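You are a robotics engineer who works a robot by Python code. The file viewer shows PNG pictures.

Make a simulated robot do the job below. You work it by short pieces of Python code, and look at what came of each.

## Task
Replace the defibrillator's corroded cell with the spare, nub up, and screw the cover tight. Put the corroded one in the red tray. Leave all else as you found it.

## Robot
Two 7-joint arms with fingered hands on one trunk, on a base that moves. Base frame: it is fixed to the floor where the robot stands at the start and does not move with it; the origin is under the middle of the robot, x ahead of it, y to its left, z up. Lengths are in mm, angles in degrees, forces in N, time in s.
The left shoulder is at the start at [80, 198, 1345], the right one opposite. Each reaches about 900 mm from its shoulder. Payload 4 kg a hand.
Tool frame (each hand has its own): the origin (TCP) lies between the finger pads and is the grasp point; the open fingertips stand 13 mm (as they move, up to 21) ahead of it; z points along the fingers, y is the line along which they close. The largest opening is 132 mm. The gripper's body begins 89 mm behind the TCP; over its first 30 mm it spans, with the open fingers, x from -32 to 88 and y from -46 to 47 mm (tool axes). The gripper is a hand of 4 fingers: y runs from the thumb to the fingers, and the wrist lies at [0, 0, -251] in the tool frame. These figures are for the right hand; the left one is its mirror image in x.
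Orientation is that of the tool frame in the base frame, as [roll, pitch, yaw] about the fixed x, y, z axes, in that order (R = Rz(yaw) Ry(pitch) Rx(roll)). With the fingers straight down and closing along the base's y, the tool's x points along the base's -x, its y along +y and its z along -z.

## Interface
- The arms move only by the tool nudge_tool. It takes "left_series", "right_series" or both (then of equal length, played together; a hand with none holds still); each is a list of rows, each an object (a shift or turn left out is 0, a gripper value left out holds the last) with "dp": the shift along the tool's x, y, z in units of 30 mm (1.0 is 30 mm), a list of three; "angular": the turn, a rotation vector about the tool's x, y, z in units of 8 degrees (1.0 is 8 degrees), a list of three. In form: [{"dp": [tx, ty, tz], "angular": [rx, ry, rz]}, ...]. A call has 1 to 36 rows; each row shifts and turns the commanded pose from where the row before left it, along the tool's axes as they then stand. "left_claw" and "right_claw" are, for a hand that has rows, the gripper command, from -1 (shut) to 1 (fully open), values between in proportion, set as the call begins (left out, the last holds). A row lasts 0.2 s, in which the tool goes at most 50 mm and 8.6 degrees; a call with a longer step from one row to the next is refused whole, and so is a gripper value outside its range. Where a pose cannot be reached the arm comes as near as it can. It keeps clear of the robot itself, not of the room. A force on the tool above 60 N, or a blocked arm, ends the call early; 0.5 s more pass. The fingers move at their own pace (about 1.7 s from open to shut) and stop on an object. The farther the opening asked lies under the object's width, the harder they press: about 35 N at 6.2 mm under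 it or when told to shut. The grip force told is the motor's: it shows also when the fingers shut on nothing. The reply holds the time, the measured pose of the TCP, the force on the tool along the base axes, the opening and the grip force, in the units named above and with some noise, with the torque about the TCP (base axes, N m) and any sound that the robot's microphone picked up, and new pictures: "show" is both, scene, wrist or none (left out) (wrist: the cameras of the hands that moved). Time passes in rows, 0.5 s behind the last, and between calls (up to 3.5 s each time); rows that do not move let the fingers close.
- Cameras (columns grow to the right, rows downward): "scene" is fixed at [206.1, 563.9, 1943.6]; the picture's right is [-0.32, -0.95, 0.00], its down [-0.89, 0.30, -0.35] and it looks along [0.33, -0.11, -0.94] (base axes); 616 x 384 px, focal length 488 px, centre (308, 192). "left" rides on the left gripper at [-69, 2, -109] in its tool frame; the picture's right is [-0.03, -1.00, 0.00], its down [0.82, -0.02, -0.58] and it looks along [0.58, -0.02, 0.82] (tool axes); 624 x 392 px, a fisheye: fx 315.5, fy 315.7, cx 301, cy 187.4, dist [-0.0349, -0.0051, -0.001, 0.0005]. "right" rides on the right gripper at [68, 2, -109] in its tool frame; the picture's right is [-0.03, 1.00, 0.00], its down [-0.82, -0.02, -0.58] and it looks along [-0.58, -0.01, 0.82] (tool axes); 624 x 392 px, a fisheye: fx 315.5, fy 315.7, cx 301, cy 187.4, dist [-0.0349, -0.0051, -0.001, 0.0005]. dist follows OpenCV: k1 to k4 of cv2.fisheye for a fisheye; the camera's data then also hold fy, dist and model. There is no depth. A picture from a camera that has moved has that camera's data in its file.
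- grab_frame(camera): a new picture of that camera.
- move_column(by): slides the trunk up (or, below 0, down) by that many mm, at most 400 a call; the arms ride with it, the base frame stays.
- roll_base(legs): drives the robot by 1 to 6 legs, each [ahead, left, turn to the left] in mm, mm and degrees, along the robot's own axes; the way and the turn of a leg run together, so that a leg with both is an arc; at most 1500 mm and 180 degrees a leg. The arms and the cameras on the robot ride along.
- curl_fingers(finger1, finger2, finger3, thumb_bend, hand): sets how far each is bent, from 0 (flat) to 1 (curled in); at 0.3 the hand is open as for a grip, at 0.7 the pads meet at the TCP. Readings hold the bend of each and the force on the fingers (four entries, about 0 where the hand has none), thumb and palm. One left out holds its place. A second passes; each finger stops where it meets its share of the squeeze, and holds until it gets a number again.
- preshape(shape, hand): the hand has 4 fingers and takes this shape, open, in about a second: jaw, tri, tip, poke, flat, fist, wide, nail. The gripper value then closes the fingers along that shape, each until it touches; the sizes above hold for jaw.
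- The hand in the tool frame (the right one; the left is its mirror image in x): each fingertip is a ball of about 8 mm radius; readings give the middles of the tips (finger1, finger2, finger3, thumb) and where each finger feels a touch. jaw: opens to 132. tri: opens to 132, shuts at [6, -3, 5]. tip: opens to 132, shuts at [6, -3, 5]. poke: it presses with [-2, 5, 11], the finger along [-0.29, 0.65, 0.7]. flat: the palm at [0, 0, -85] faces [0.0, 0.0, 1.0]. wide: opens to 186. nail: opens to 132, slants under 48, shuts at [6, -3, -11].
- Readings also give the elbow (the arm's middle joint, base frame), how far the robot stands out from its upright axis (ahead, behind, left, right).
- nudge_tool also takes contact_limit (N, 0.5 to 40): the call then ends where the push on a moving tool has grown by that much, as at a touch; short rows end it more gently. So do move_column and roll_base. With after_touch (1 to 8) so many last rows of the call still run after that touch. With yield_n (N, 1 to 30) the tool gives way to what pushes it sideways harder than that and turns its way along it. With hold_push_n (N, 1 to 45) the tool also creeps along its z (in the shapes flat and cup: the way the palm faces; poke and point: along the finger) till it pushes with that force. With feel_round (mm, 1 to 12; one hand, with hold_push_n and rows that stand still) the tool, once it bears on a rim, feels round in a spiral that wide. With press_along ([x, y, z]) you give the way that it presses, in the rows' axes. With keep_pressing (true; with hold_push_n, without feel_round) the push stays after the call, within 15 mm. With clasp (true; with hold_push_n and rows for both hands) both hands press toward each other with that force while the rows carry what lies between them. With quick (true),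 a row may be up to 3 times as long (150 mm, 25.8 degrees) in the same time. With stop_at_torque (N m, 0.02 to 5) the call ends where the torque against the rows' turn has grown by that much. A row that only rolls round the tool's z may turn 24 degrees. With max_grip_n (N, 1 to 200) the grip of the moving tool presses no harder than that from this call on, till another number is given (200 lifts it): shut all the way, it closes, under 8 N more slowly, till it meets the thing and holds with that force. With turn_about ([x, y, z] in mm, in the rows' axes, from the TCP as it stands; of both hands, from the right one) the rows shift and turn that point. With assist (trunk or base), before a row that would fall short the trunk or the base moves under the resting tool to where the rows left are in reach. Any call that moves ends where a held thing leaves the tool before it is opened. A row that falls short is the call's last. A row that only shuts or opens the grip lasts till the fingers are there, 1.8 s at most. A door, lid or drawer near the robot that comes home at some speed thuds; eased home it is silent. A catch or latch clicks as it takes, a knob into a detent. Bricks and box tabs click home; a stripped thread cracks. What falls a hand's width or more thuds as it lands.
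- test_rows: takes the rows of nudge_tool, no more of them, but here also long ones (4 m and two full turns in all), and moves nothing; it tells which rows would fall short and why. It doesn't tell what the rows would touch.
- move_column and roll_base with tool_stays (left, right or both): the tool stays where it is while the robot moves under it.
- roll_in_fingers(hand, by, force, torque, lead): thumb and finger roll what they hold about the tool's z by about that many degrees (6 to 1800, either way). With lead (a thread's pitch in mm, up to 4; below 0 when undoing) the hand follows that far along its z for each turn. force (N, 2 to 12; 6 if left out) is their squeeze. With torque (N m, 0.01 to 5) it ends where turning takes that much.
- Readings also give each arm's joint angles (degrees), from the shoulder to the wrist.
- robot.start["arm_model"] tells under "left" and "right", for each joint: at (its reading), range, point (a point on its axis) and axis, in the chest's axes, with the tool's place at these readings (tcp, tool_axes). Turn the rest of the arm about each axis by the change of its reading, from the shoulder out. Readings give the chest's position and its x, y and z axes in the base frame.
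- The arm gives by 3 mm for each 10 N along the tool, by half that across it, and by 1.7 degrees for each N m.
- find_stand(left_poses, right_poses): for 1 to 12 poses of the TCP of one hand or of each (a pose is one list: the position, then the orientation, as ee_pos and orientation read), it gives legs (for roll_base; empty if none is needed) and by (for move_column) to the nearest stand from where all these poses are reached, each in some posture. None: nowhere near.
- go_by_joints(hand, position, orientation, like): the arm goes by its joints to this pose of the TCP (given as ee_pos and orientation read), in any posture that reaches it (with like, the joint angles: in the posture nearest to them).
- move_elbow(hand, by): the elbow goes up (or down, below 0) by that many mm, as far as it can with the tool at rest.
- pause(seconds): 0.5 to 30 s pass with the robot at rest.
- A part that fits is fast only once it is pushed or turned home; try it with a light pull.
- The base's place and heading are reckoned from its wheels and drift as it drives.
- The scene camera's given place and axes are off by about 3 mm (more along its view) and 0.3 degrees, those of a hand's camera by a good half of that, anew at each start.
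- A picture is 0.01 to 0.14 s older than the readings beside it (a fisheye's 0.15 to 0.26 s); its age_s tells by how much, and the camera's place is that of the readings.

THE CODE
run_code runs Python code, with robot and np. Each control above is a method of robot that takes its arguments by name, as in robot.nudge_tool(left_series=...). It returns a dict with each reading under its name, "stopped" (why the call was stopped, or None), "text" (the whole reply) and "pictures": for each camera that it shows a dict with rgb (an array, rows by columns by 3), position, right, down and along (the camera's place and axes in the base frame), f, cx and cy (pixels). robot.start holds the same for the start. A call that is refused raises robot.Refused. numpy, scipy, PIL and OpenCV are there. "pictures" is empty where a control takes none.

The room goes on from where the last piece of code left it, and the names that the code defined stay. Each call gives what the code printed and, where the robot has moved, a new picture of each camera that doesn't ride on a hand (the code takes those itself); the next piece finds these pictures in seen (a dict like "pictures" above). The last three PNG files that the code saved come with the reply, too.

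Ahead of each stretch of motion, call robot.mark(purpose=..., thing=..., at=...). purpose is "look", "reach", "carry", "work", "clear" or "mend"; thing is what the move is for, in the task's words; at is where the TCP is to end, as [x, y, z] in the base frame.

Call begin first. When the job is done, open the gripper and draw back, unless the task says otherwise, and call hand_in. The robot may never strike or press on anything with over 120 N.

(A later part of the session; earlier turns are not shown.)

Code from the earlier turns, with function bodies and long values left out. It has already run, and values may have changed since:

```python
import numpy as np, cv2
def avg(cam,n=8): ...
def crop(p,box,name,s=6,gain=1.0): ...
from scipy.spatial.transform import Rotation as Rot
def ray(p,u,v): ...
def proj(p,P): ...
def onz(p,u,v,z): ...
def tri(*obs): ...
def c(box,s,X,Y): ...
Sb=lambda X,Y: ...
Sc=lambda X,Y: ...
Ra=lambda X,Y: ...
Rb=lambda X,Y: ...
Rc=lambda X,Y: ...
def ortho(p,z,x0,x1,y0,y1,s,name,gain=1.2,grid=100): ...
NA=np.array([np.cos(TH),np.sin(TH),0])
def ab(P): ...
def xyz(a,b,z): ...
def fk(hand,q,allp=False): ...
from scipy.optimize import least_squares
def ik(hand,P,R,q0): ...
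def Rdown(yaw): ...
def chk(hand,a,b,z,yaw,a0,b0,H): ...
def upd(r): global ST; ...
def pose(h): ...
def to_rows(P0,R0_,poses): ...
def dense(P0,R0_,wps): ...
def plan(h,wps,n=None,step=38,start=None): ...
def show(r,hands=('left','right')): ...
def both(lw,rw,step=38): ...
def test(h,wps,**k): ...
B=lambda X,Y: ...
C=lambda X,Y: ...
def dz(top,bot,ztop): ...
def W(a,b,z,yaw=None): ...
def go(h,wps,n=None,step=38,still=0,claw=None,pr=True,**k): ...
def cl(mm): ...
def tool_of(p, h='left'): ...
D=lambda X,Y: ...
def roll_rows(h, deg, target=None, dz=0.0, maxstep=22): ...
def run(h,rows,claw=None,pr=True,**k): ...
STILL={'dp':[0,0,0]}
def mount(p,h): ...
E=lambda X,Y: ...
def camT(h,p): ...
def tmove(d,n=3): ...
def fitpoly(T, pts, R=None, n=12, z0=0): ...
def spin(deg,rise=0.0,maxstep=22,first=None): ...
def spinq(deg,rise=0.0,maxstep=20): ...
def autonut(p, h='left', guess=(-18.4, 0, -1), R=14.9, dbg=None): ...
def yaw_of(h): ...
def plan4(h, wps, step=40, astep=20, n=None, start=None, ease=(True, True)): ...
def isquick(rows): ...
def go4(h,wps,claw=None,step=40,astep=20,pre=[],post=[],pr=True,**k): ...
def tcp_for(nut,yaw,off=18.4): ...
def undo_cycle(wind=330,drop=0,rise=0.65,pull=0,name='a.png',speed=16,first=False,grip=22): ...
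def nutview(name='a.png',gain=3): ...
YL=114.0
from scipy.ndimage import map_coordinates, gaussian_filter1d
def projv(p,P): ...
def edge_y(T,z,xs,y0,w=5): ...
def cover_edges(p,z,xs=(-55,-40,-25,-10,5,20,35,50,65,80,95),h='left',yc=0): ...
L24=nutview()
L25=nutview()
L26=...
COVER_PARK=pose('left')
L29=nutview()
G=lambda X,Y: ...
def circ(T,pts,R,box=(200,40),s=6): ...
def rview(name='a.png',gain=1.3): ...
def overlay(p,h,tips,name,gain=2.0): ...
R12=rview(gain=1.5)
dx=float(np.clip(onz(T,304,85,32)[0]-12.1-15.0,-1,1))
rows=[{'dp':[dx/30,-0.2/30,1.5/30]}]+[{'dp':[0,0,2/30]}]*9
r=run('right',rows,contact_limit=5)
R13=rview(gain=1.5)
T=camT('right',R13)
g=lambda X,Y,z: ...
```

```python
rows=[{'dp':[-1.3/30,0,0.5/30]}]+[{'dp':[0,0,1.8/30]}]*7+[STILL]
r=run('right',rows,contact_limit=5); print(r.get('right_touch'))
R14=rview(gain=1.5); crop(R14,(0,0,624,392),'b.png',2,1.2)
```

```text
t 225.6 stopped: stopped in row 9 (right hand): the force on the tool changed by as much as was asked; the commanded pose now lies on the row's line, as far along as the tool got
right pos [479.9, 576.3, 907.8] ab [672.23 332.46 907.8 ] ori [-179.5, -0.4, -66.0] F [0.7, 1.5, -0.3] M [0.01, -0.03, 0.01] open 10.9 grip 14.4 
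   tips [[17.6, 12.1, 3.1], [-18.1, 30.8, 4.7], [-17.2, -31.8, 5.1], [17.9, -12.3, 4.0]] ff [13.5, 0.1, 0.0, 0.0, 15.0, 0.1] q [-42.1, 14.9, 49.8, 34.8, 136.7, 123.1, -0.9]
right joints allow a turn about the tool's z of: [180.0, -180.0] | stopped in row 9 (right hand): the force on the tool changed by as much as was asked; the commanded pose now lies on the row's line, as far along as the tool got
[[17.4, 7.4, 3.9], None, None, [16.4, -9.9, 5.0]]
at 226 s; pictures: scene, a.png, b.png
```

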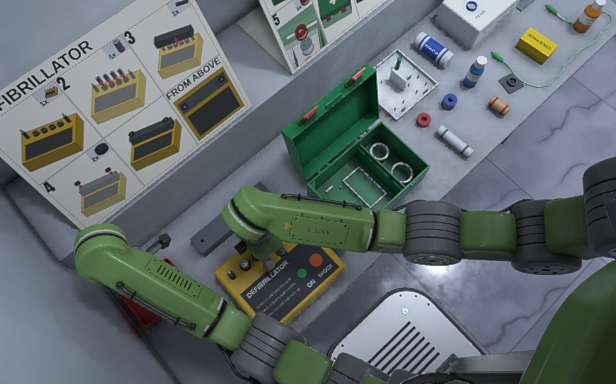

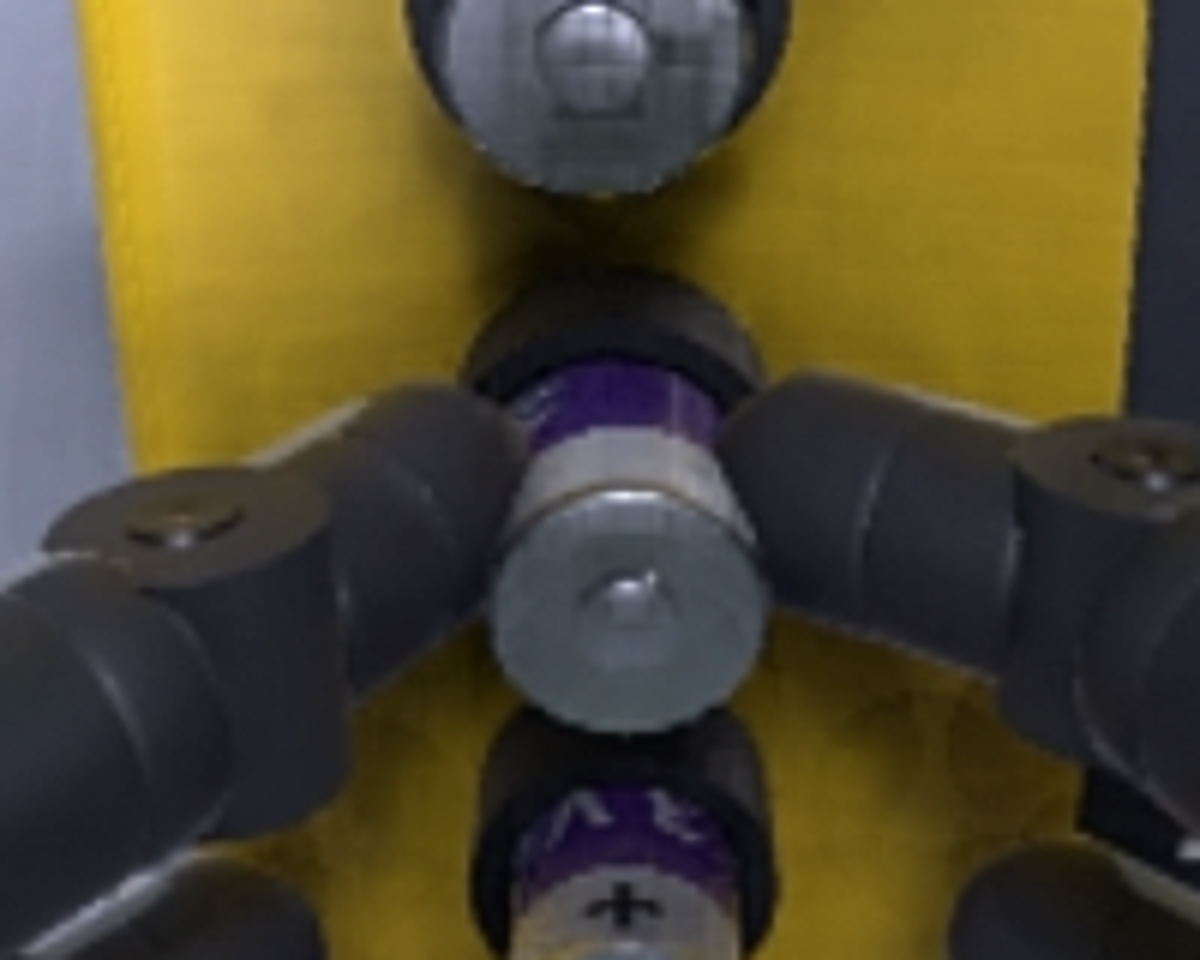

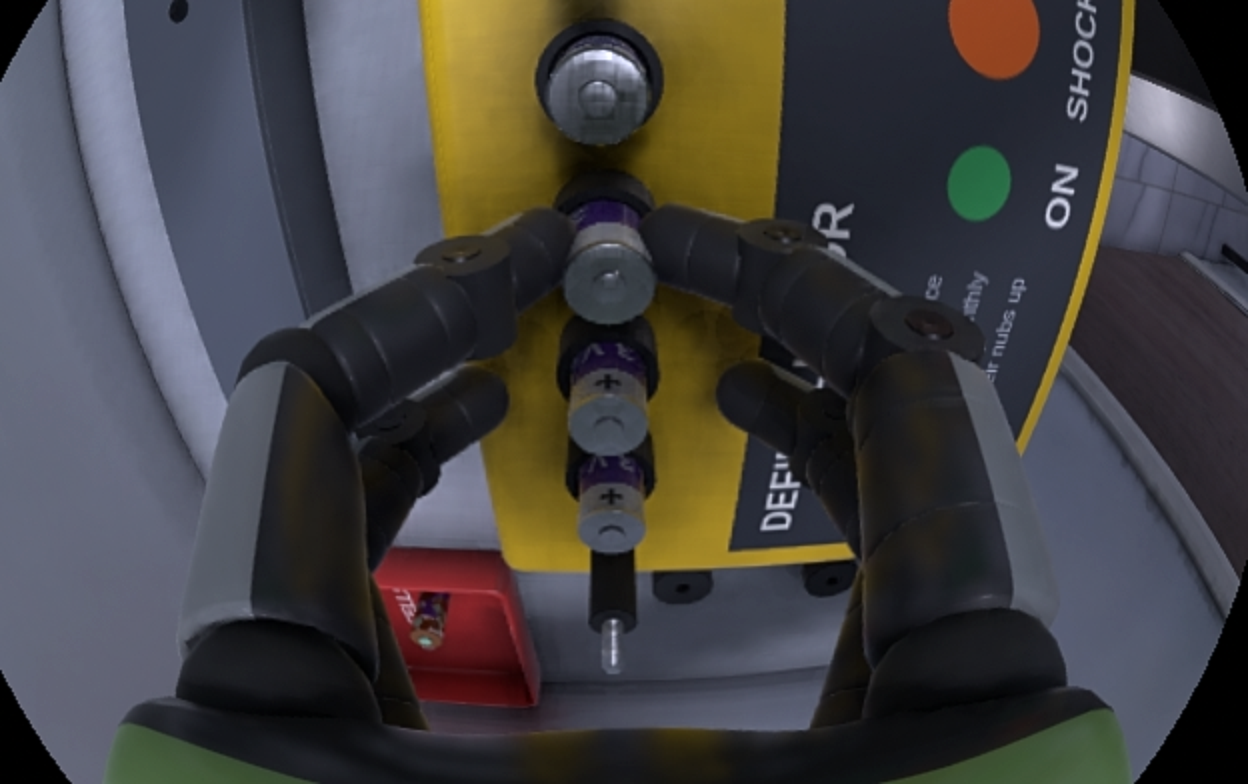

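```python
r=run('right',[{'dp':[0,-0.3/30,1.2/30]}]*3+[STILL],contact_limit=7)
robot.mark(purpose='clear',thing="spare cell",at=list(xyz(620,-100,975)))
r=run('right',[STILL],claw=cl(40),pr=False); print(r['right_fingertips'],r['right_contact_force'],r['right_ee_pos'])
R15=rview(gain=1.5); crop(R15,(0,0,624,392),'b.png',2,1.2)
```

```text
t 227.1 stopped: stopped in row 4 (right hand): the force on the tool changed by as much as was asked; the commanded pose now lies on the row's line, as far along as the tool got
right pos [480.1, 577.3, 907.2] ab [672.82 333.29 907.2 ] ori [-179.7, -0.5, -66.0] F [0.5, 0.1, 2.8] M [-0.09, 0.01, -0.03] open 11.0 grip 15.0 
   tips [[17.9, 13.2, 3.2], [-18.1, 30.8, 4.7], [-17.2, -31.8, 5.1], [17.9, -12.3, 4.0]] ff [16.3, 0.0, 0.1, 0.1, 13.3, 0.1] q [-42.0, 15.7, 49.2, 34.4, 136.8, 123.0, -0.8]
right joints allow a turn about the tool's z of: [180.0, -180.0] | stopped in row 4 (right hand): the force on the tool changed by as much as was asked; the commanded pose now lies on the row's line, as far along as the tool got
[[18.3, 28.5, 5.0], [-17.6, 32.1, 5.2], [-18.6, -33.2, 5.4], [17.7, -27.8, 5.3]] [0.0, -0.2, 0.0] [479.7, 578.3, 906.7]
at 229 s; pictures: scene, a.png, b.png
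```

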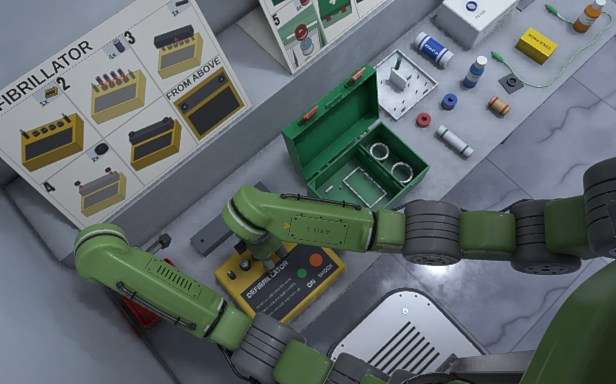

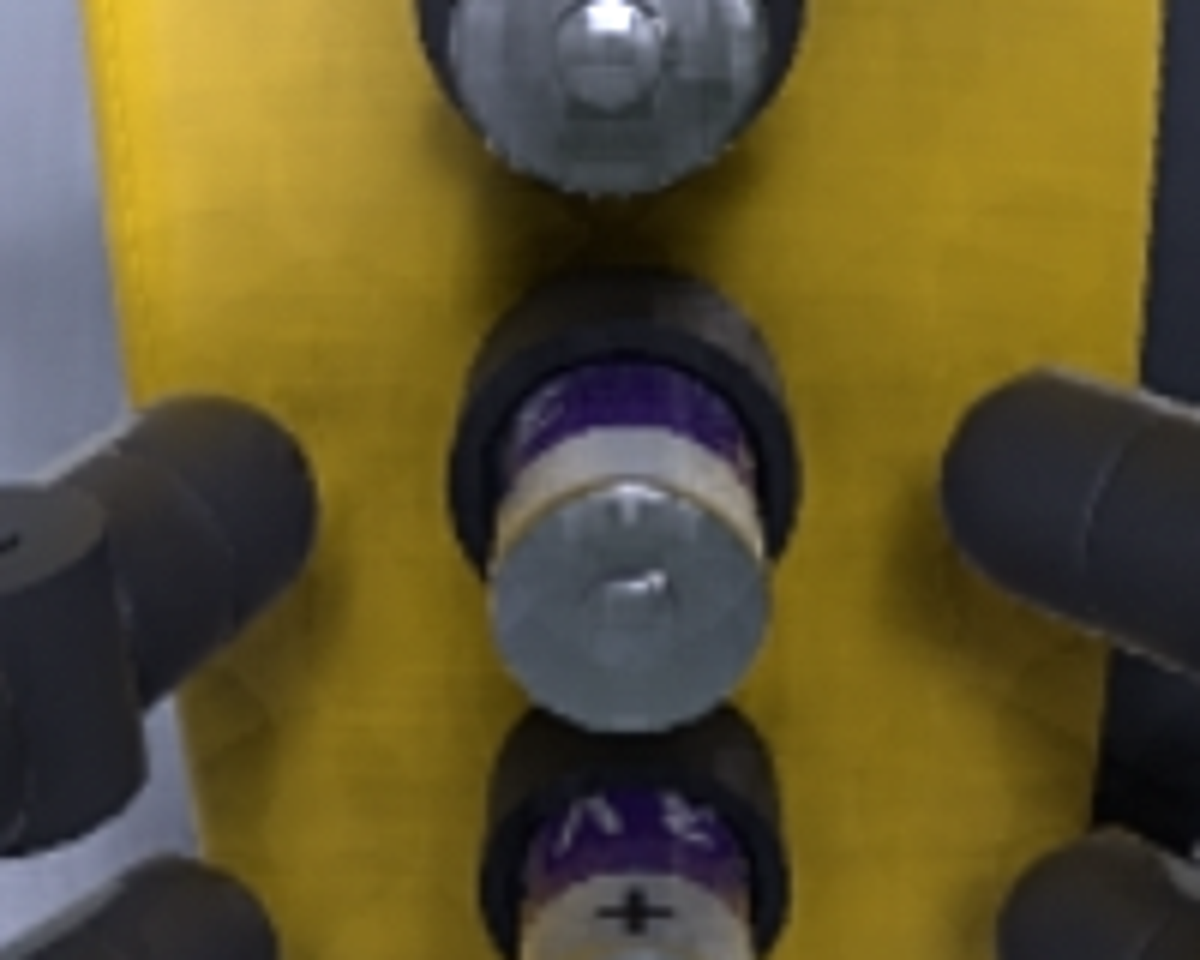

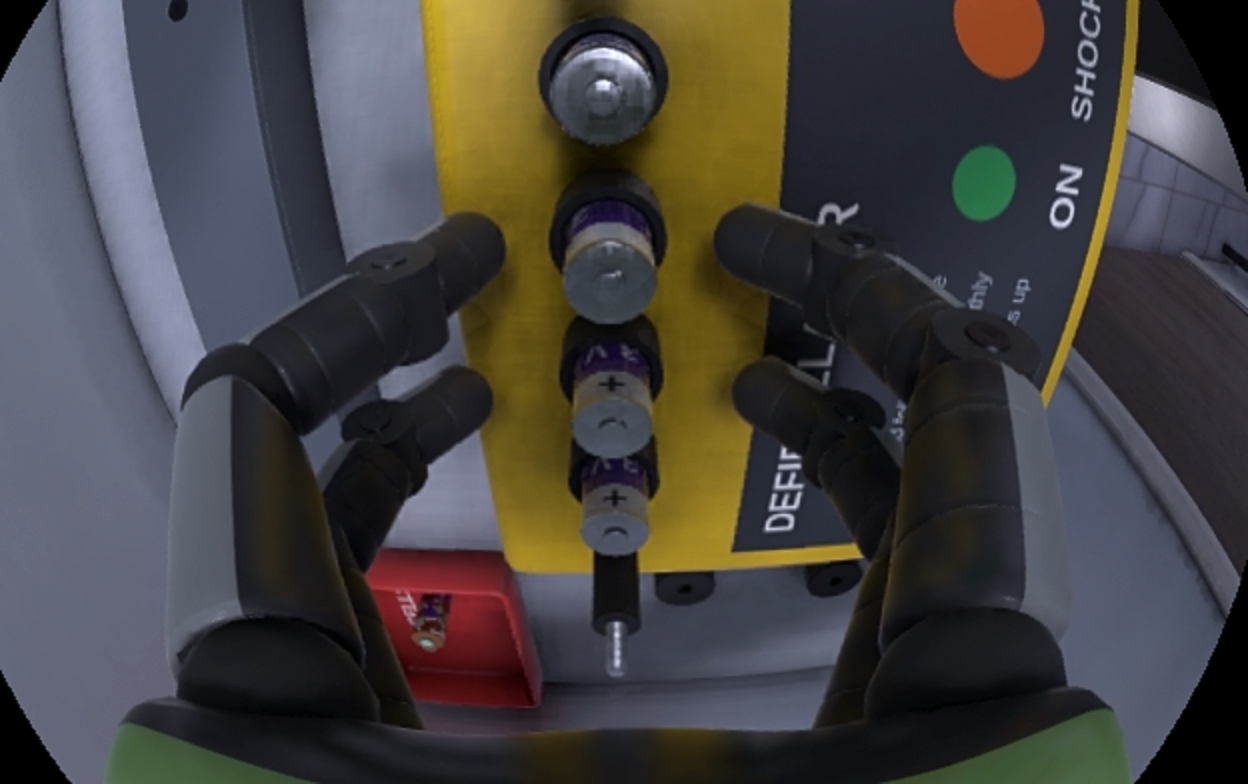

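```python
r=go4('right',[(672,332,950,294),(640,270,975,282),(628,100,975,250),(620,-120,975,205)],step=42,astep=8.2)
if r and not r['stopped']:
    robot.mark(purpose='reach',thing="cover",at=list(COVER_PARK[0]))
    r=go4('left',[(785,450,915,YL),(791.3,350,885,YL),(791.3,332.5,866,YL)],step=36,post=[STILL]*2)
    L36=nutview(gain=1.5); crop(L36,(0,0,624,392),'a.png',2,1.5); crop(L36,(520,110,624,320),'b.png',6,1.8)
    cover_edges(L36,6,xs=(-55,-45,0,40,50,65,80,95))
```

```text
t 232.7 stopped: None
right pos [616.9, 140.3, 974.0] ab [ 620.84 -121.66  974.  ] ori [-179.8, -0.2, -154.9] F [0.6, 0.2, -0.9] M [0.02, -0.02, 0.03] open 39.5 grip 0.0 
   tips [[18.3, 28.5, 5.0], [-17.8, 27.4, 4.8], [-18.3, -29.4, 4.6], [17.6, -27.9, 5.7]] ff [0.0, 0.0, 0.0, 0.0, 0.1, 0.0] q [17.6, -33.4, 84.5, 63.3, 116.3, 152.2, 7.4]
right joints allow a turn about the tool's z of: [170.0, -180.0]
t 235.0 stopped: None
left pos [587.5, 621.6, 867.6] ab [788.96 330.28 867.6 ] ori [-179.9, -0.1, 114.2] F [-0.6, 0.1, -0.2] M [-0.01, 0.03, 0.02] open 61.8 grip 0.1 
   tips [[-17.8, 40.0, 4.8], [17.9, 39.2, 5.3], [18.1, -39.5, 4.9], [-17.8, -38.9, 4.6]] ff [0.1, 0.1, 0.1, 0.0, 0.0, 0.1] q [-5.6, 24.8, 12.6, 65.7, 133.2, 129.5, 139.3]
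left joints allow a turn about the tool's z of: [320.0, -30.0]
 e+ [25.6 25.5 25.2 24.8 24.8 24.6 24.7 24.7] 
 e- [-20.5 -20.5 -20.1 -20.6 -20.6 -20.6 -20.7 -20.7] 
 width [46.1 46.  45.3 45.4 45.4 45.2 45.4 45.4]  mid y 2.35 yaw -0.25
at 235 s; pictures: scene, a.png, b.png
```

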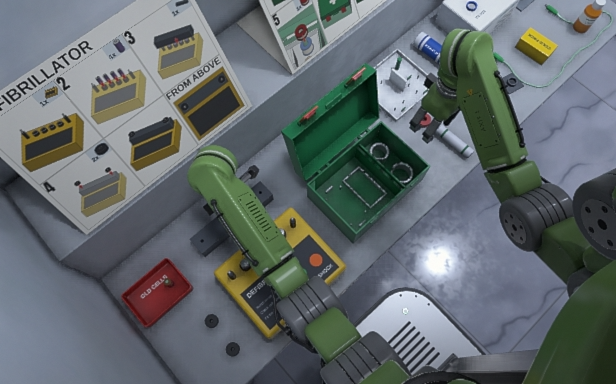

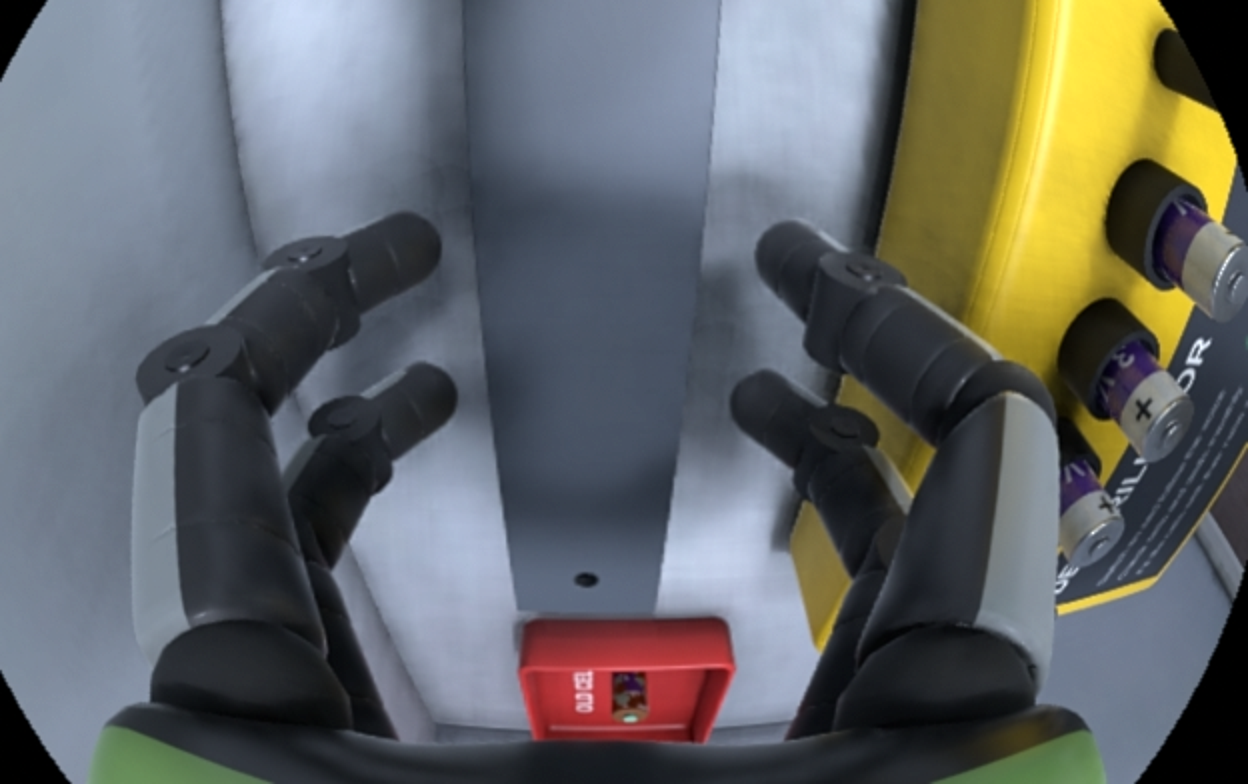

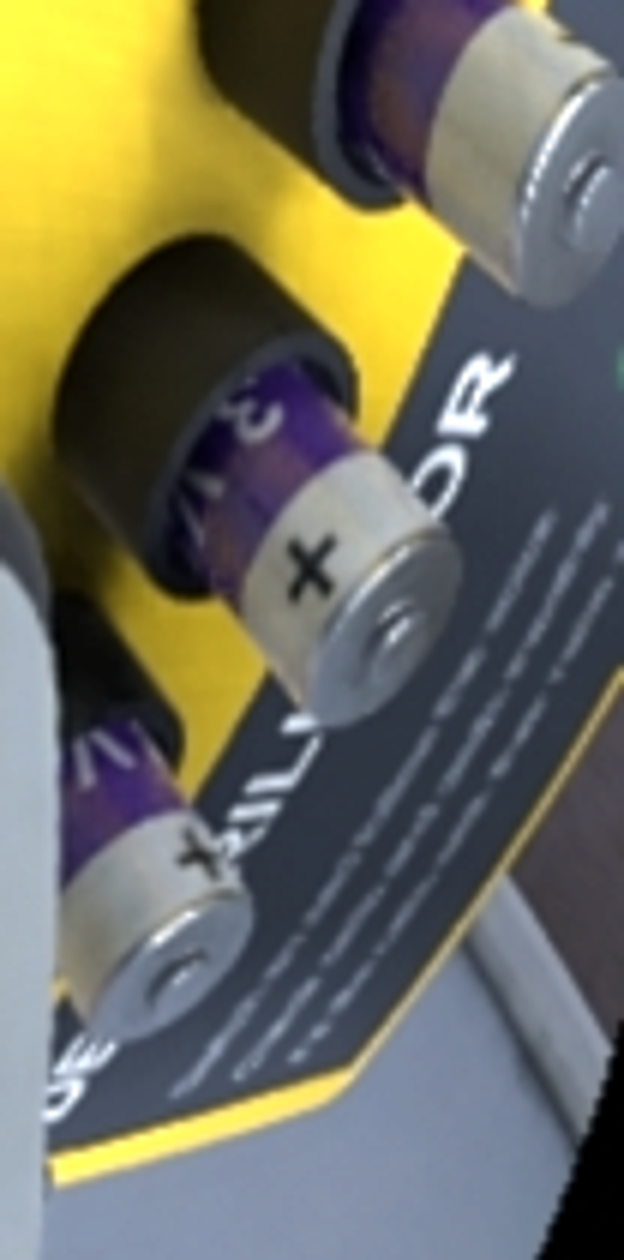

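```python
for n,q in dict(c1=(592,205),spare=(397,628),c3=(182,975)).items():
    o,d=ray(L36,*c((520,110),6,*q)); t=(673-ab(o)[0])/(d@NA); print(n,ab(o+t*d))
def darkc(p,u,v,w=8,hh=5):
    a=p['rgb'].astype(float).mean(2); u0,v0=int(u-w),int(v-hh); s=a[v0:v0+2*hh+1,u0:u0+2*w+1]; bg=np.median(np.r_[s[0],s[-1],s[:,0],s[:,-1]])
    m=np.clip(bg*0.85-s,0,None); yy,xx=np.mgrid[:s.shape[0],:s.shape[1]]; return (u0+(m*xx).sum()/m.sum()+.5,v0+(m*yy).sum()/m.sum()+.5)
H26=darkc(L26,294,315); H36=darkc(L36,293,290); H29=darkc(L29,294,315)
print(H26,H29,H36)
href=onz(camT('left',L26),*H26,-12.3); hnow=onz(camT('left',L36),*H36,7.5); print(href,onz(camT('left',L29),*H29,-12.3),hnow)
d=hnow-href; print(d)
r=run('left',tmove([d[0],1.2,19.3],3)+[STILL],pr=False)
L37=nutview(gain=1.5); H37=darkc(L37,294,315); print(H37,onz(camT('left',L37),*H37,-12.3),r['left_ee_pos']); m=cover_edges(L37,-12.3,xs=(-55,-45,0,40,50,65,80,95)); cover_edges(L26,-12.3,xs=(-55,-45,0,40,50,65,80,95))
```

```text
c1 [673.   283.37 913.74]
spare [673.   316.85 913.32]
c3 [673.   351.34 913.49]
(np.float64(294.41190151435666), np.float64(315.0300947784423)) (np.float64(294.26577505736043), np.float64(316.2184965957415)) (np.float64(293.45536425259127), np.float64(289.9187616683284))
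[ 89.12   0.82 -12.3 ] [ 90.49   0.9  -12.3 ] [90.94  1.66  7.5 ]
[ 1.82  0.84 19.8 ]
(np.float64(296.2573871733967), np.float64(311.54228028503564)) [ 85.16  -0.19 -12.3 ] [587.5, 626.0, 847.3]
 e+ [23.  23.1 22.6 22.3 22.4 22.2 22.3 22.3] 
 e- [-21.7 -21.7 -21.6 -21.9 -21.8 -21.9 -22.  -22.2] 
 width [44.7 44.8 44.2 44.2 44.2 44.1 44.3 44.5]  mid y 0.46 yaw -0.25
 e+ [24.7 24.6 24.4 24.1 23.9 24.1 24.  24. ] 
 e- [-21.6 -21.7 -22.  -22.  -21.9 -22.  -21.9 -22.3] 
 width [46.3 46.3 46.4 46.1 45.8 46.1 45.9 46.3]  mid y 1.27 yaw -0.23
at 236 s; pictures: scene, a.png
```

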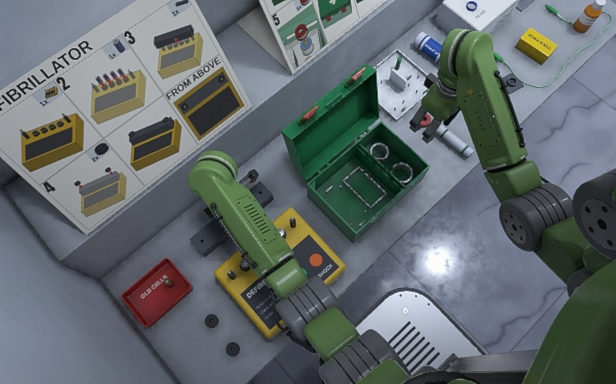

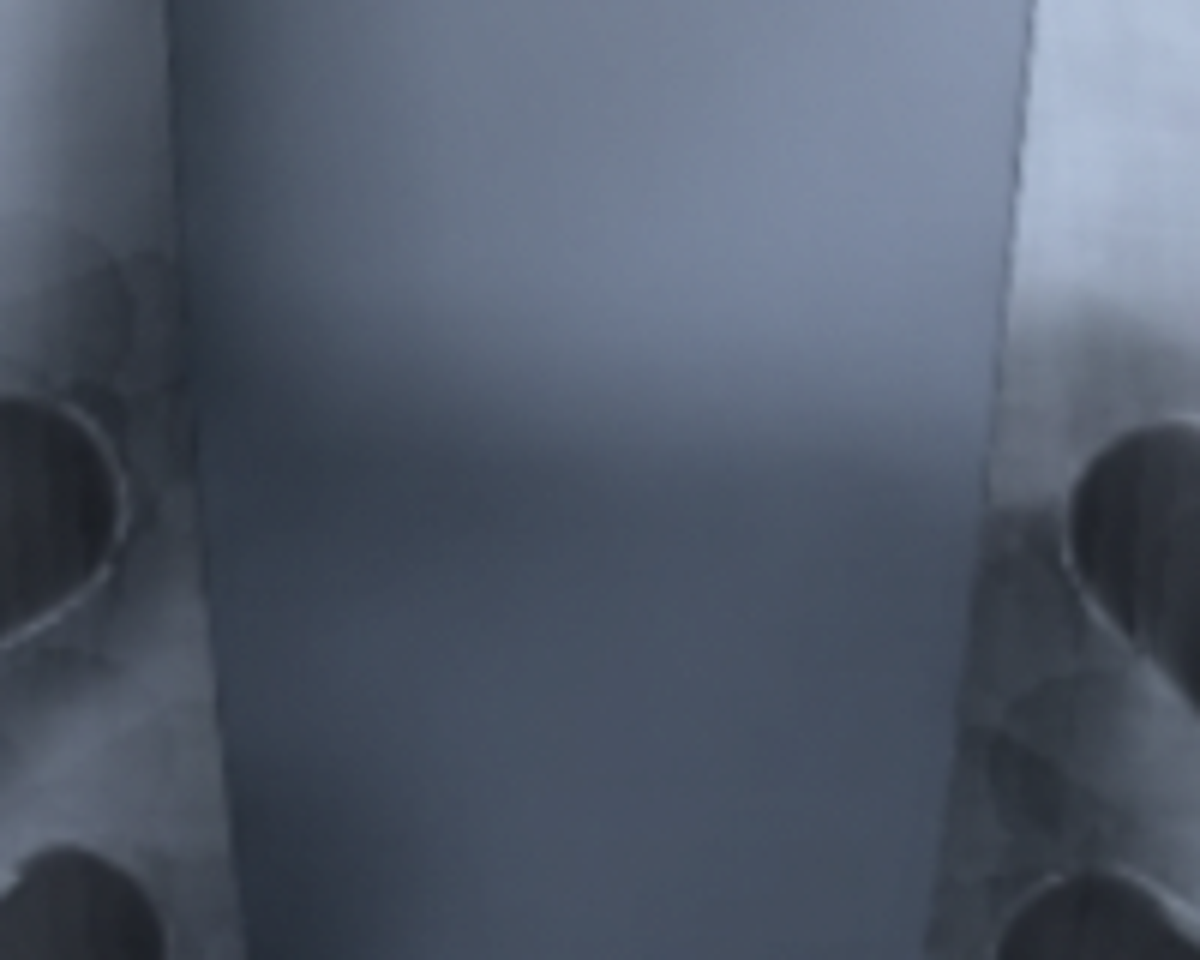

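```python
r=run('left',[STILL]*3,claw=-1,max_grip_n=24); print(r.get('left_touch'),r.get('left_mean force'))
L38=nutview(gain=1.5); H38=darkc(L38,294,315); print(H38,H26,onz(camT('left',L38),*H38,-12.3),href); m=cover_edges(L38,-12.3,xs=(-55,-45,0,40,50,65,80,95)); crop(L38,(0,0,624,392),'a.png',2,1.5)
```

```text
t 237.3 stopped: None
left pos [587.6, 625.9, 847.5] ab [790.79 334.17 847.5 ] ori [-179.9, -0.1, 114.1] F [-0.6, 1.0, 0.1] M [0.0, -0.03, 0.01] open 40.8 grip 24.2 
   tips [[-18.2, 28.0, 4.8], [17.6, 27.7, 5.1], [17.9, -28.4, 5.8], [-18.8, -28.1, 5.0]] ff [20.2, 19.6, 19.4, 0.0, 20.4, 0.0] q [-5.3, 26.0, 9.7, 63.9, 136.8, 123.8, 142.5]
left joints allow a turn about the tool's z of: [320.0, -30.0]
[[-18.4, 22.3, 4.5], [18.5, 23.4, 5.8], [18.0, -23.4, 5.1], [-17.8, -22.7, 4.9]] [0.08, 0.07, -0.11]
(np.float64(296.3710659976369), np.float64(317.1148782396538)) (np.float64(294.41190151435666), np.float64(315.0300947784423)) [ 91.49  -0.33 -12.3 ] [ 89.12   0.82 -12.3 ]
 e+ [24.  24.  23.8 23.5 23.4 23.4 23.2 23.3] 
 e- [-23.1 -23.1 -23.2 -23.2 -23.2 -23.3 -23.4 -23.6] 
 width [47.1 47.1 47.  46.7 46.6 46.7 46.6 46.9]  mid y 0.27 yaw -0.23
at 237 s; pictures: scene, a.png
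```

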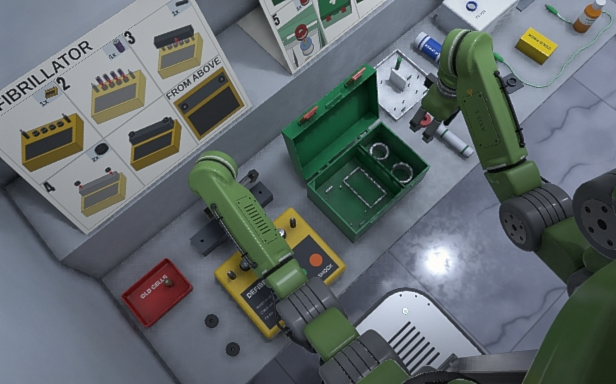

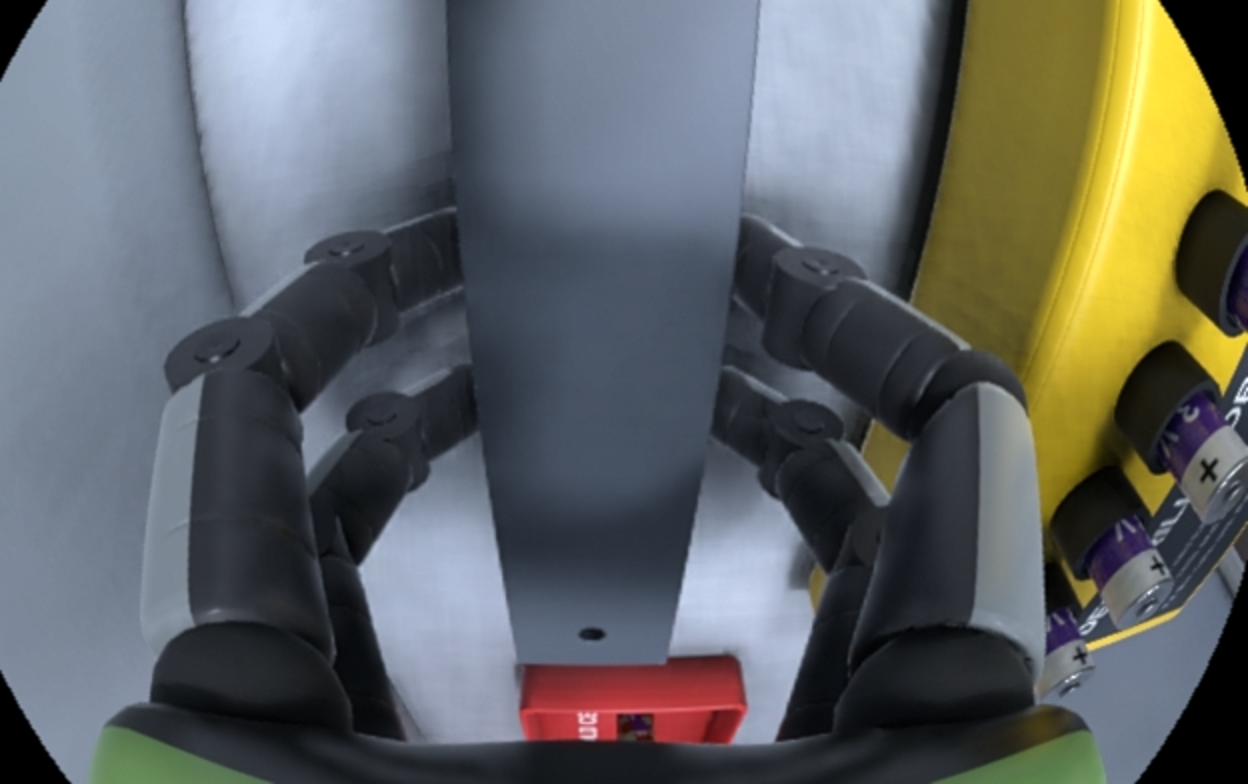

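```python
robot.mark(purpose='carry',thing="cover",at=list(xyz(675.5,331.5,908.3)))
r=go4('left',[(790,333,915,YL),(760,332,966,YL),(700,331.5,972,YL),(676,331.5,962,YL),(675.5,331.5,927,YL)],step=30,post=[STILL]*3)
L39=nutview(gain=1.5); crop(L39,(0,0,624,392),'a.png',2,1.5)
from scipy.ndimage import gaussian_filter
def panel_fit(ref,zref,cur,x0,mask_fn=None,h='left'):
    Tr=camT(h,ref);Tc=camT(h,cur)
    X,Y=np.meshgrid(np.arange(-75,115,.8),np.arange(-150,-38,.8),indexing='ij'); P=np.c_[X.ravel(),Y.ravel(),np.full(X.size,zref)]
    mk=np.zeros((392,624),np.uint8)
    cv2.fillPoly(mk,[np.array([(385,2),(575,2),(560,60),(520,190),(490,168),(440,135),(425,118),(378,102)]),np.array([(362,165),(385,185),(400,195),(372,182),(358,180)]),np.array([(356,225),(378,235),(400,275),(405,288),(346,288)])],1)
    def samp(im,T,Q):
        u,v=projv(T,Q); return map_coordinates(im,[v-.5,u-.5],order=1),map_coordinates(mk,[v-.5,u-.5],order=0)>0
    def prep(p,s):
        g=np.log(p['rgb'].astype(float)+12); return [gaussian_filter(g[:,:,k],s)-gaussian_filter(g[:,:,k],8) for k in(0,1)]
    x=np.array(x0,float)
    for s in(2.5,1.0):
        A=prep(ref,s);Bc=prep(cur,s)
        tf=lambda x:P@Rot.from_euler('z',x[3],degrees=True).as_matrix().T+x[:3]
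        m=samp(A[0],Tr,P)[1]&samp(Bc[0],Tc,tf(x))[1]; a=[samp(k,Tr,P[m])[0] for k in A]
        f=lambda x:np.concatenate([samp(Bc[k],Tc,tf(x)[m])[0]-a[k] for k in(0,1)])
        o=least_squares(f,x,loss='soft_l1',f_scale=.05,diff_step=None,x_scale=[1,1,1,.5],jac='3-point'); x=o.x
    return x.round(2),round(float(np.sqrt(np.mean(o.fun**2))),3),int(m.sum())
for zr in(28,30):
    print(zr,'L25',panel_fit(L24,zr,L25,[0,0,16,0]),'L26',panel_fit(L24,zr,L26,[0,0,66,0]),'now',panel_fit(L24,zr,L39,[0,0,18,0]))
H39=darkc(L39,296,317); print(H39,H38); m=cover_edges(L39,-13.6,xs=(-55,-45,0,40,50,65,80,95)); m=cover_edges(L24,-12.3,xs=(-55,-45,0,40,50,65,80,95))
```

```text
t 240.2 stopped: None
left pos [484.9, 576.9, 927.0] ab [677.05 330.98 927.  ] ori [179.8, 0.0, 113.5] F [0.9, 0.0, -0.9] M [-0.01, 0.03, -0.02] open 41.1 grip 24.1 
   tips [[-18.2, 28.0, 4.8], [17.6, 27.7, 5.1], [17.9, -28.4, 5.8], [-18.2, -26.5, 4.6]] ff [21.7, 21.1, 20.7, 0.1, 22.3, 0.0] q [-7.2, -8.7, 46.4, 79.1, 111.0, 158.3, 117.9]
left joints allow a turn about the tool's z of: [310.0, -60.0]
28 L25 (array([ 0.19, -0.5 , 15.41, -0.07]), 0.053, 14439) L26 (array([ 1.52, -2.  , 67.23, -0.11]), 0.058, 11705) now (array([ 0.21, -3.35, 16.46, -0.66]), 0.072, 14185)
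30 L25 (array([ 0.19, -0.55, 15.71, -0.06]), 0.051, 14681) L26 (array([ 1.49, -2.  , 68.18, -0.09]), 0.056, 12027) now (array([ 0.25, -3.5 , 16.83, -0.67]), 0.069, 14509)
(np.float64(295.8792422559546), np.float64(317.94452671849933)) (np.float64(296.3710659976369), np.float64(317.1148782396538))
 e+ [24.2 24.2 23.8 23.4 23.4 23.4 23.4 23.3] 
 e- [-25.8 -25.8 -22.7 -22.8 -23.7 -23.1 -23.1 -23.2] 
 width [50.  50.  46.5 46.2 47.1 46.5 46.5 46.5]  mid y -0.23 yaw 0.33
 e+ [24.6 24.5 24.4 24.1 24.  24.1 24.  24.1] 
 e- [-27.2 -27.2 -22.  -21.9 -21.9 -23.9 -21.9 -22.1] 
 width [51.8 51.7 46.4 46.  45.9 48.  45.9 46.2]  mid y -0.07 yaw 0.86
at 240 s; pictures: scene, a.png
```

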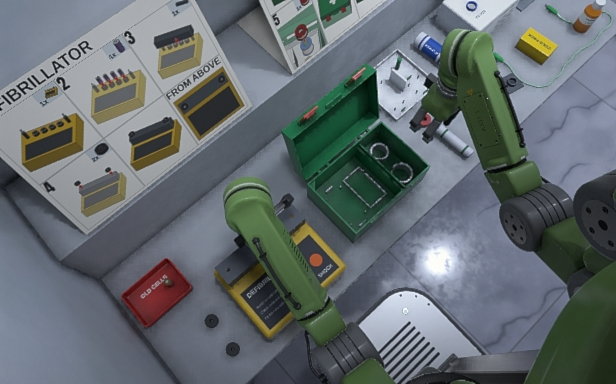

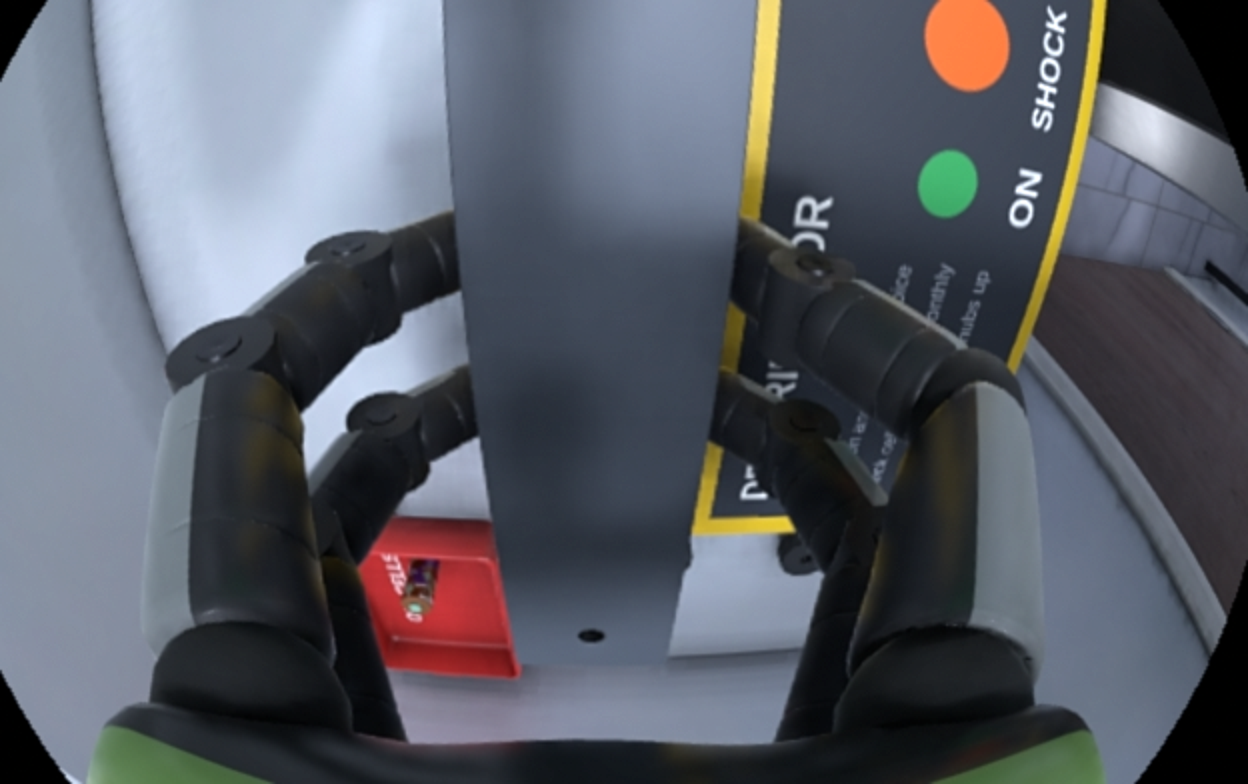

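```python
r=run('left',[{'dp':[-0.4/30,-2.65/30,0],'angular':[0,0,-0.56/8]}]+[STILL]*3,pr=False); print(r['left_ee_pos'],r['left_orientation'],r.get('left_mean force'))
L40=nutview(gain=1.5); fit=panel_fit(L24,29,L40,[0,-1,17,0]); print(fit,darkc(L40,296,317))
```

```text
[482.3, 576.6, 925.8] [-180.0, 0.0, 114.3] [-0.02, -0.07, -0.8]
(array([-0.19,  0.15, 16.78,  0.07]), 0.056, 14409) (np.float64(295.88432595274105), np.float64(317.95937988148074))
at 241 s; pictures: scene, a.png
```

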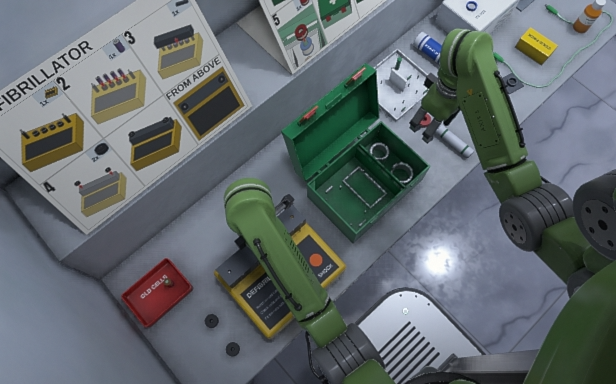

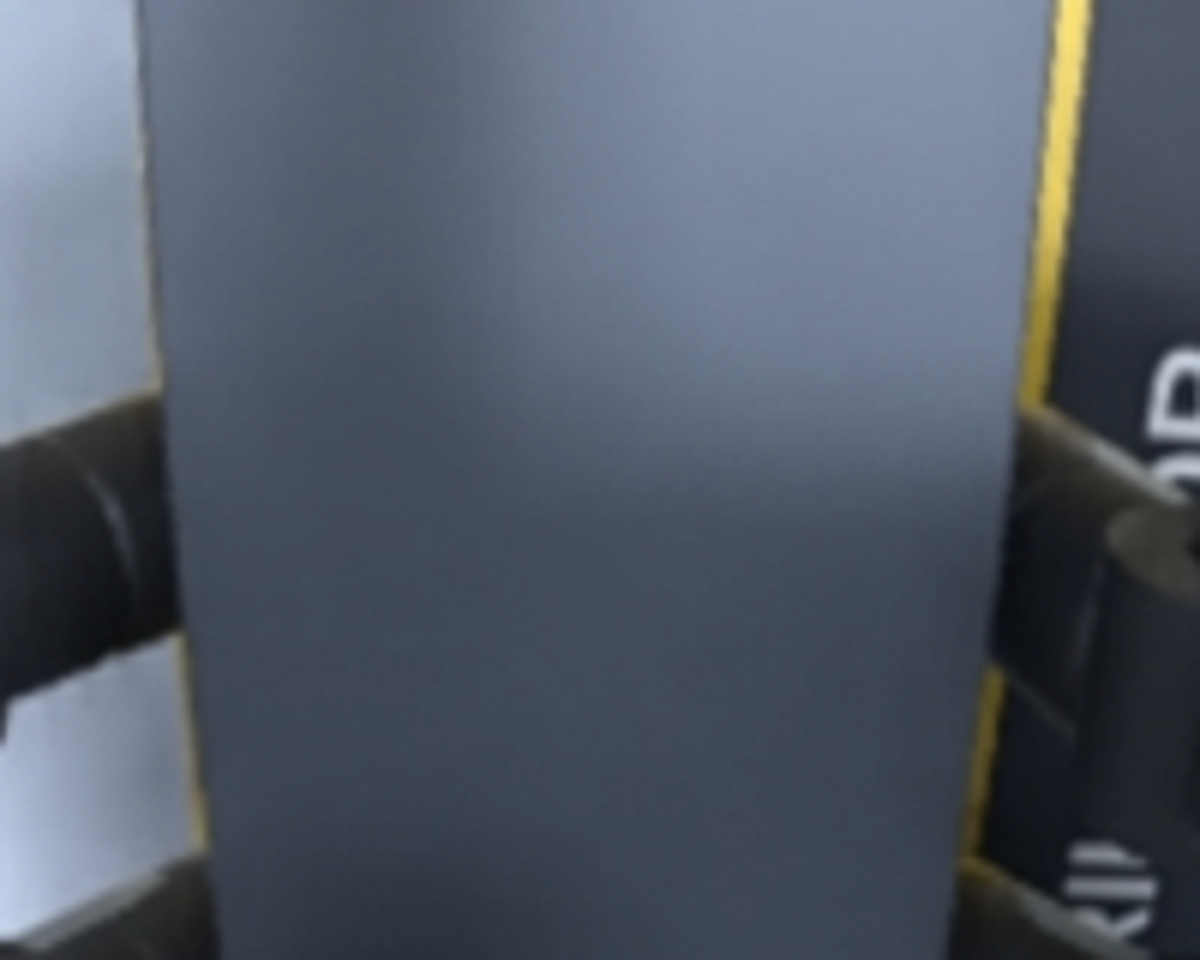

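```python
rows=[{'dp':[-0.5/30,0.7/30,1/30],'angular':[0,0,0.12/8]}]+[{'dp':[0,0,2/30]}]*11+[STILL]
r=run('left',rows,contact_limit=6)
L41=nutview(gain=1.5); fit=panel_fit(L24,29,L41,[0,0,max(0,r['left_ee_pos'][2]-909.5),0]); print(fit); crop(L41,(0,0,624,392),'a.png',2,1.5); crop(L41,(255,290,345,345),'b.png',14,2)
```

```text
t 244.1 stopped: stopped in row 13 (left hand): the force on the tool changed by as much as was asked; the commanded pose now lies on the row's line, as far along as the tool got
left pos [482.3, 575.6, 908.4] ab [674.14 330.84 908.4 ] ori [-180.0, 0.0, 114.1] F [-1.2, -0.5, 0.0] M [-0.01, -0.04, -0.09] open 41.1 grip 23.7 
   tips [[-18.2, 28.0, 4.8], [17.6, 27.7, 5.1], [17.9, -28.4, 5.8], [-18.2, -26.5, 4.6]] ff [21.9, 21.8, 21.1, 0.1, 23.3, 0.0] q [-7.1, -7.8, 41.1, 81.1, 116.5, 152.0, 123.9]
left joints allow a turn about the tool's z of: [320.0, -50.0] | stopped in row 13 (left hand): the force on the tool changed by as much as was asked; the commanded pose now lies on the row's line, as far along as the tool got
(array([ 0.19, -0.63, -2.26, -0.1 ]), 0.027, 14717)
at 244 s; pictures: scene, a.png, b.png
```

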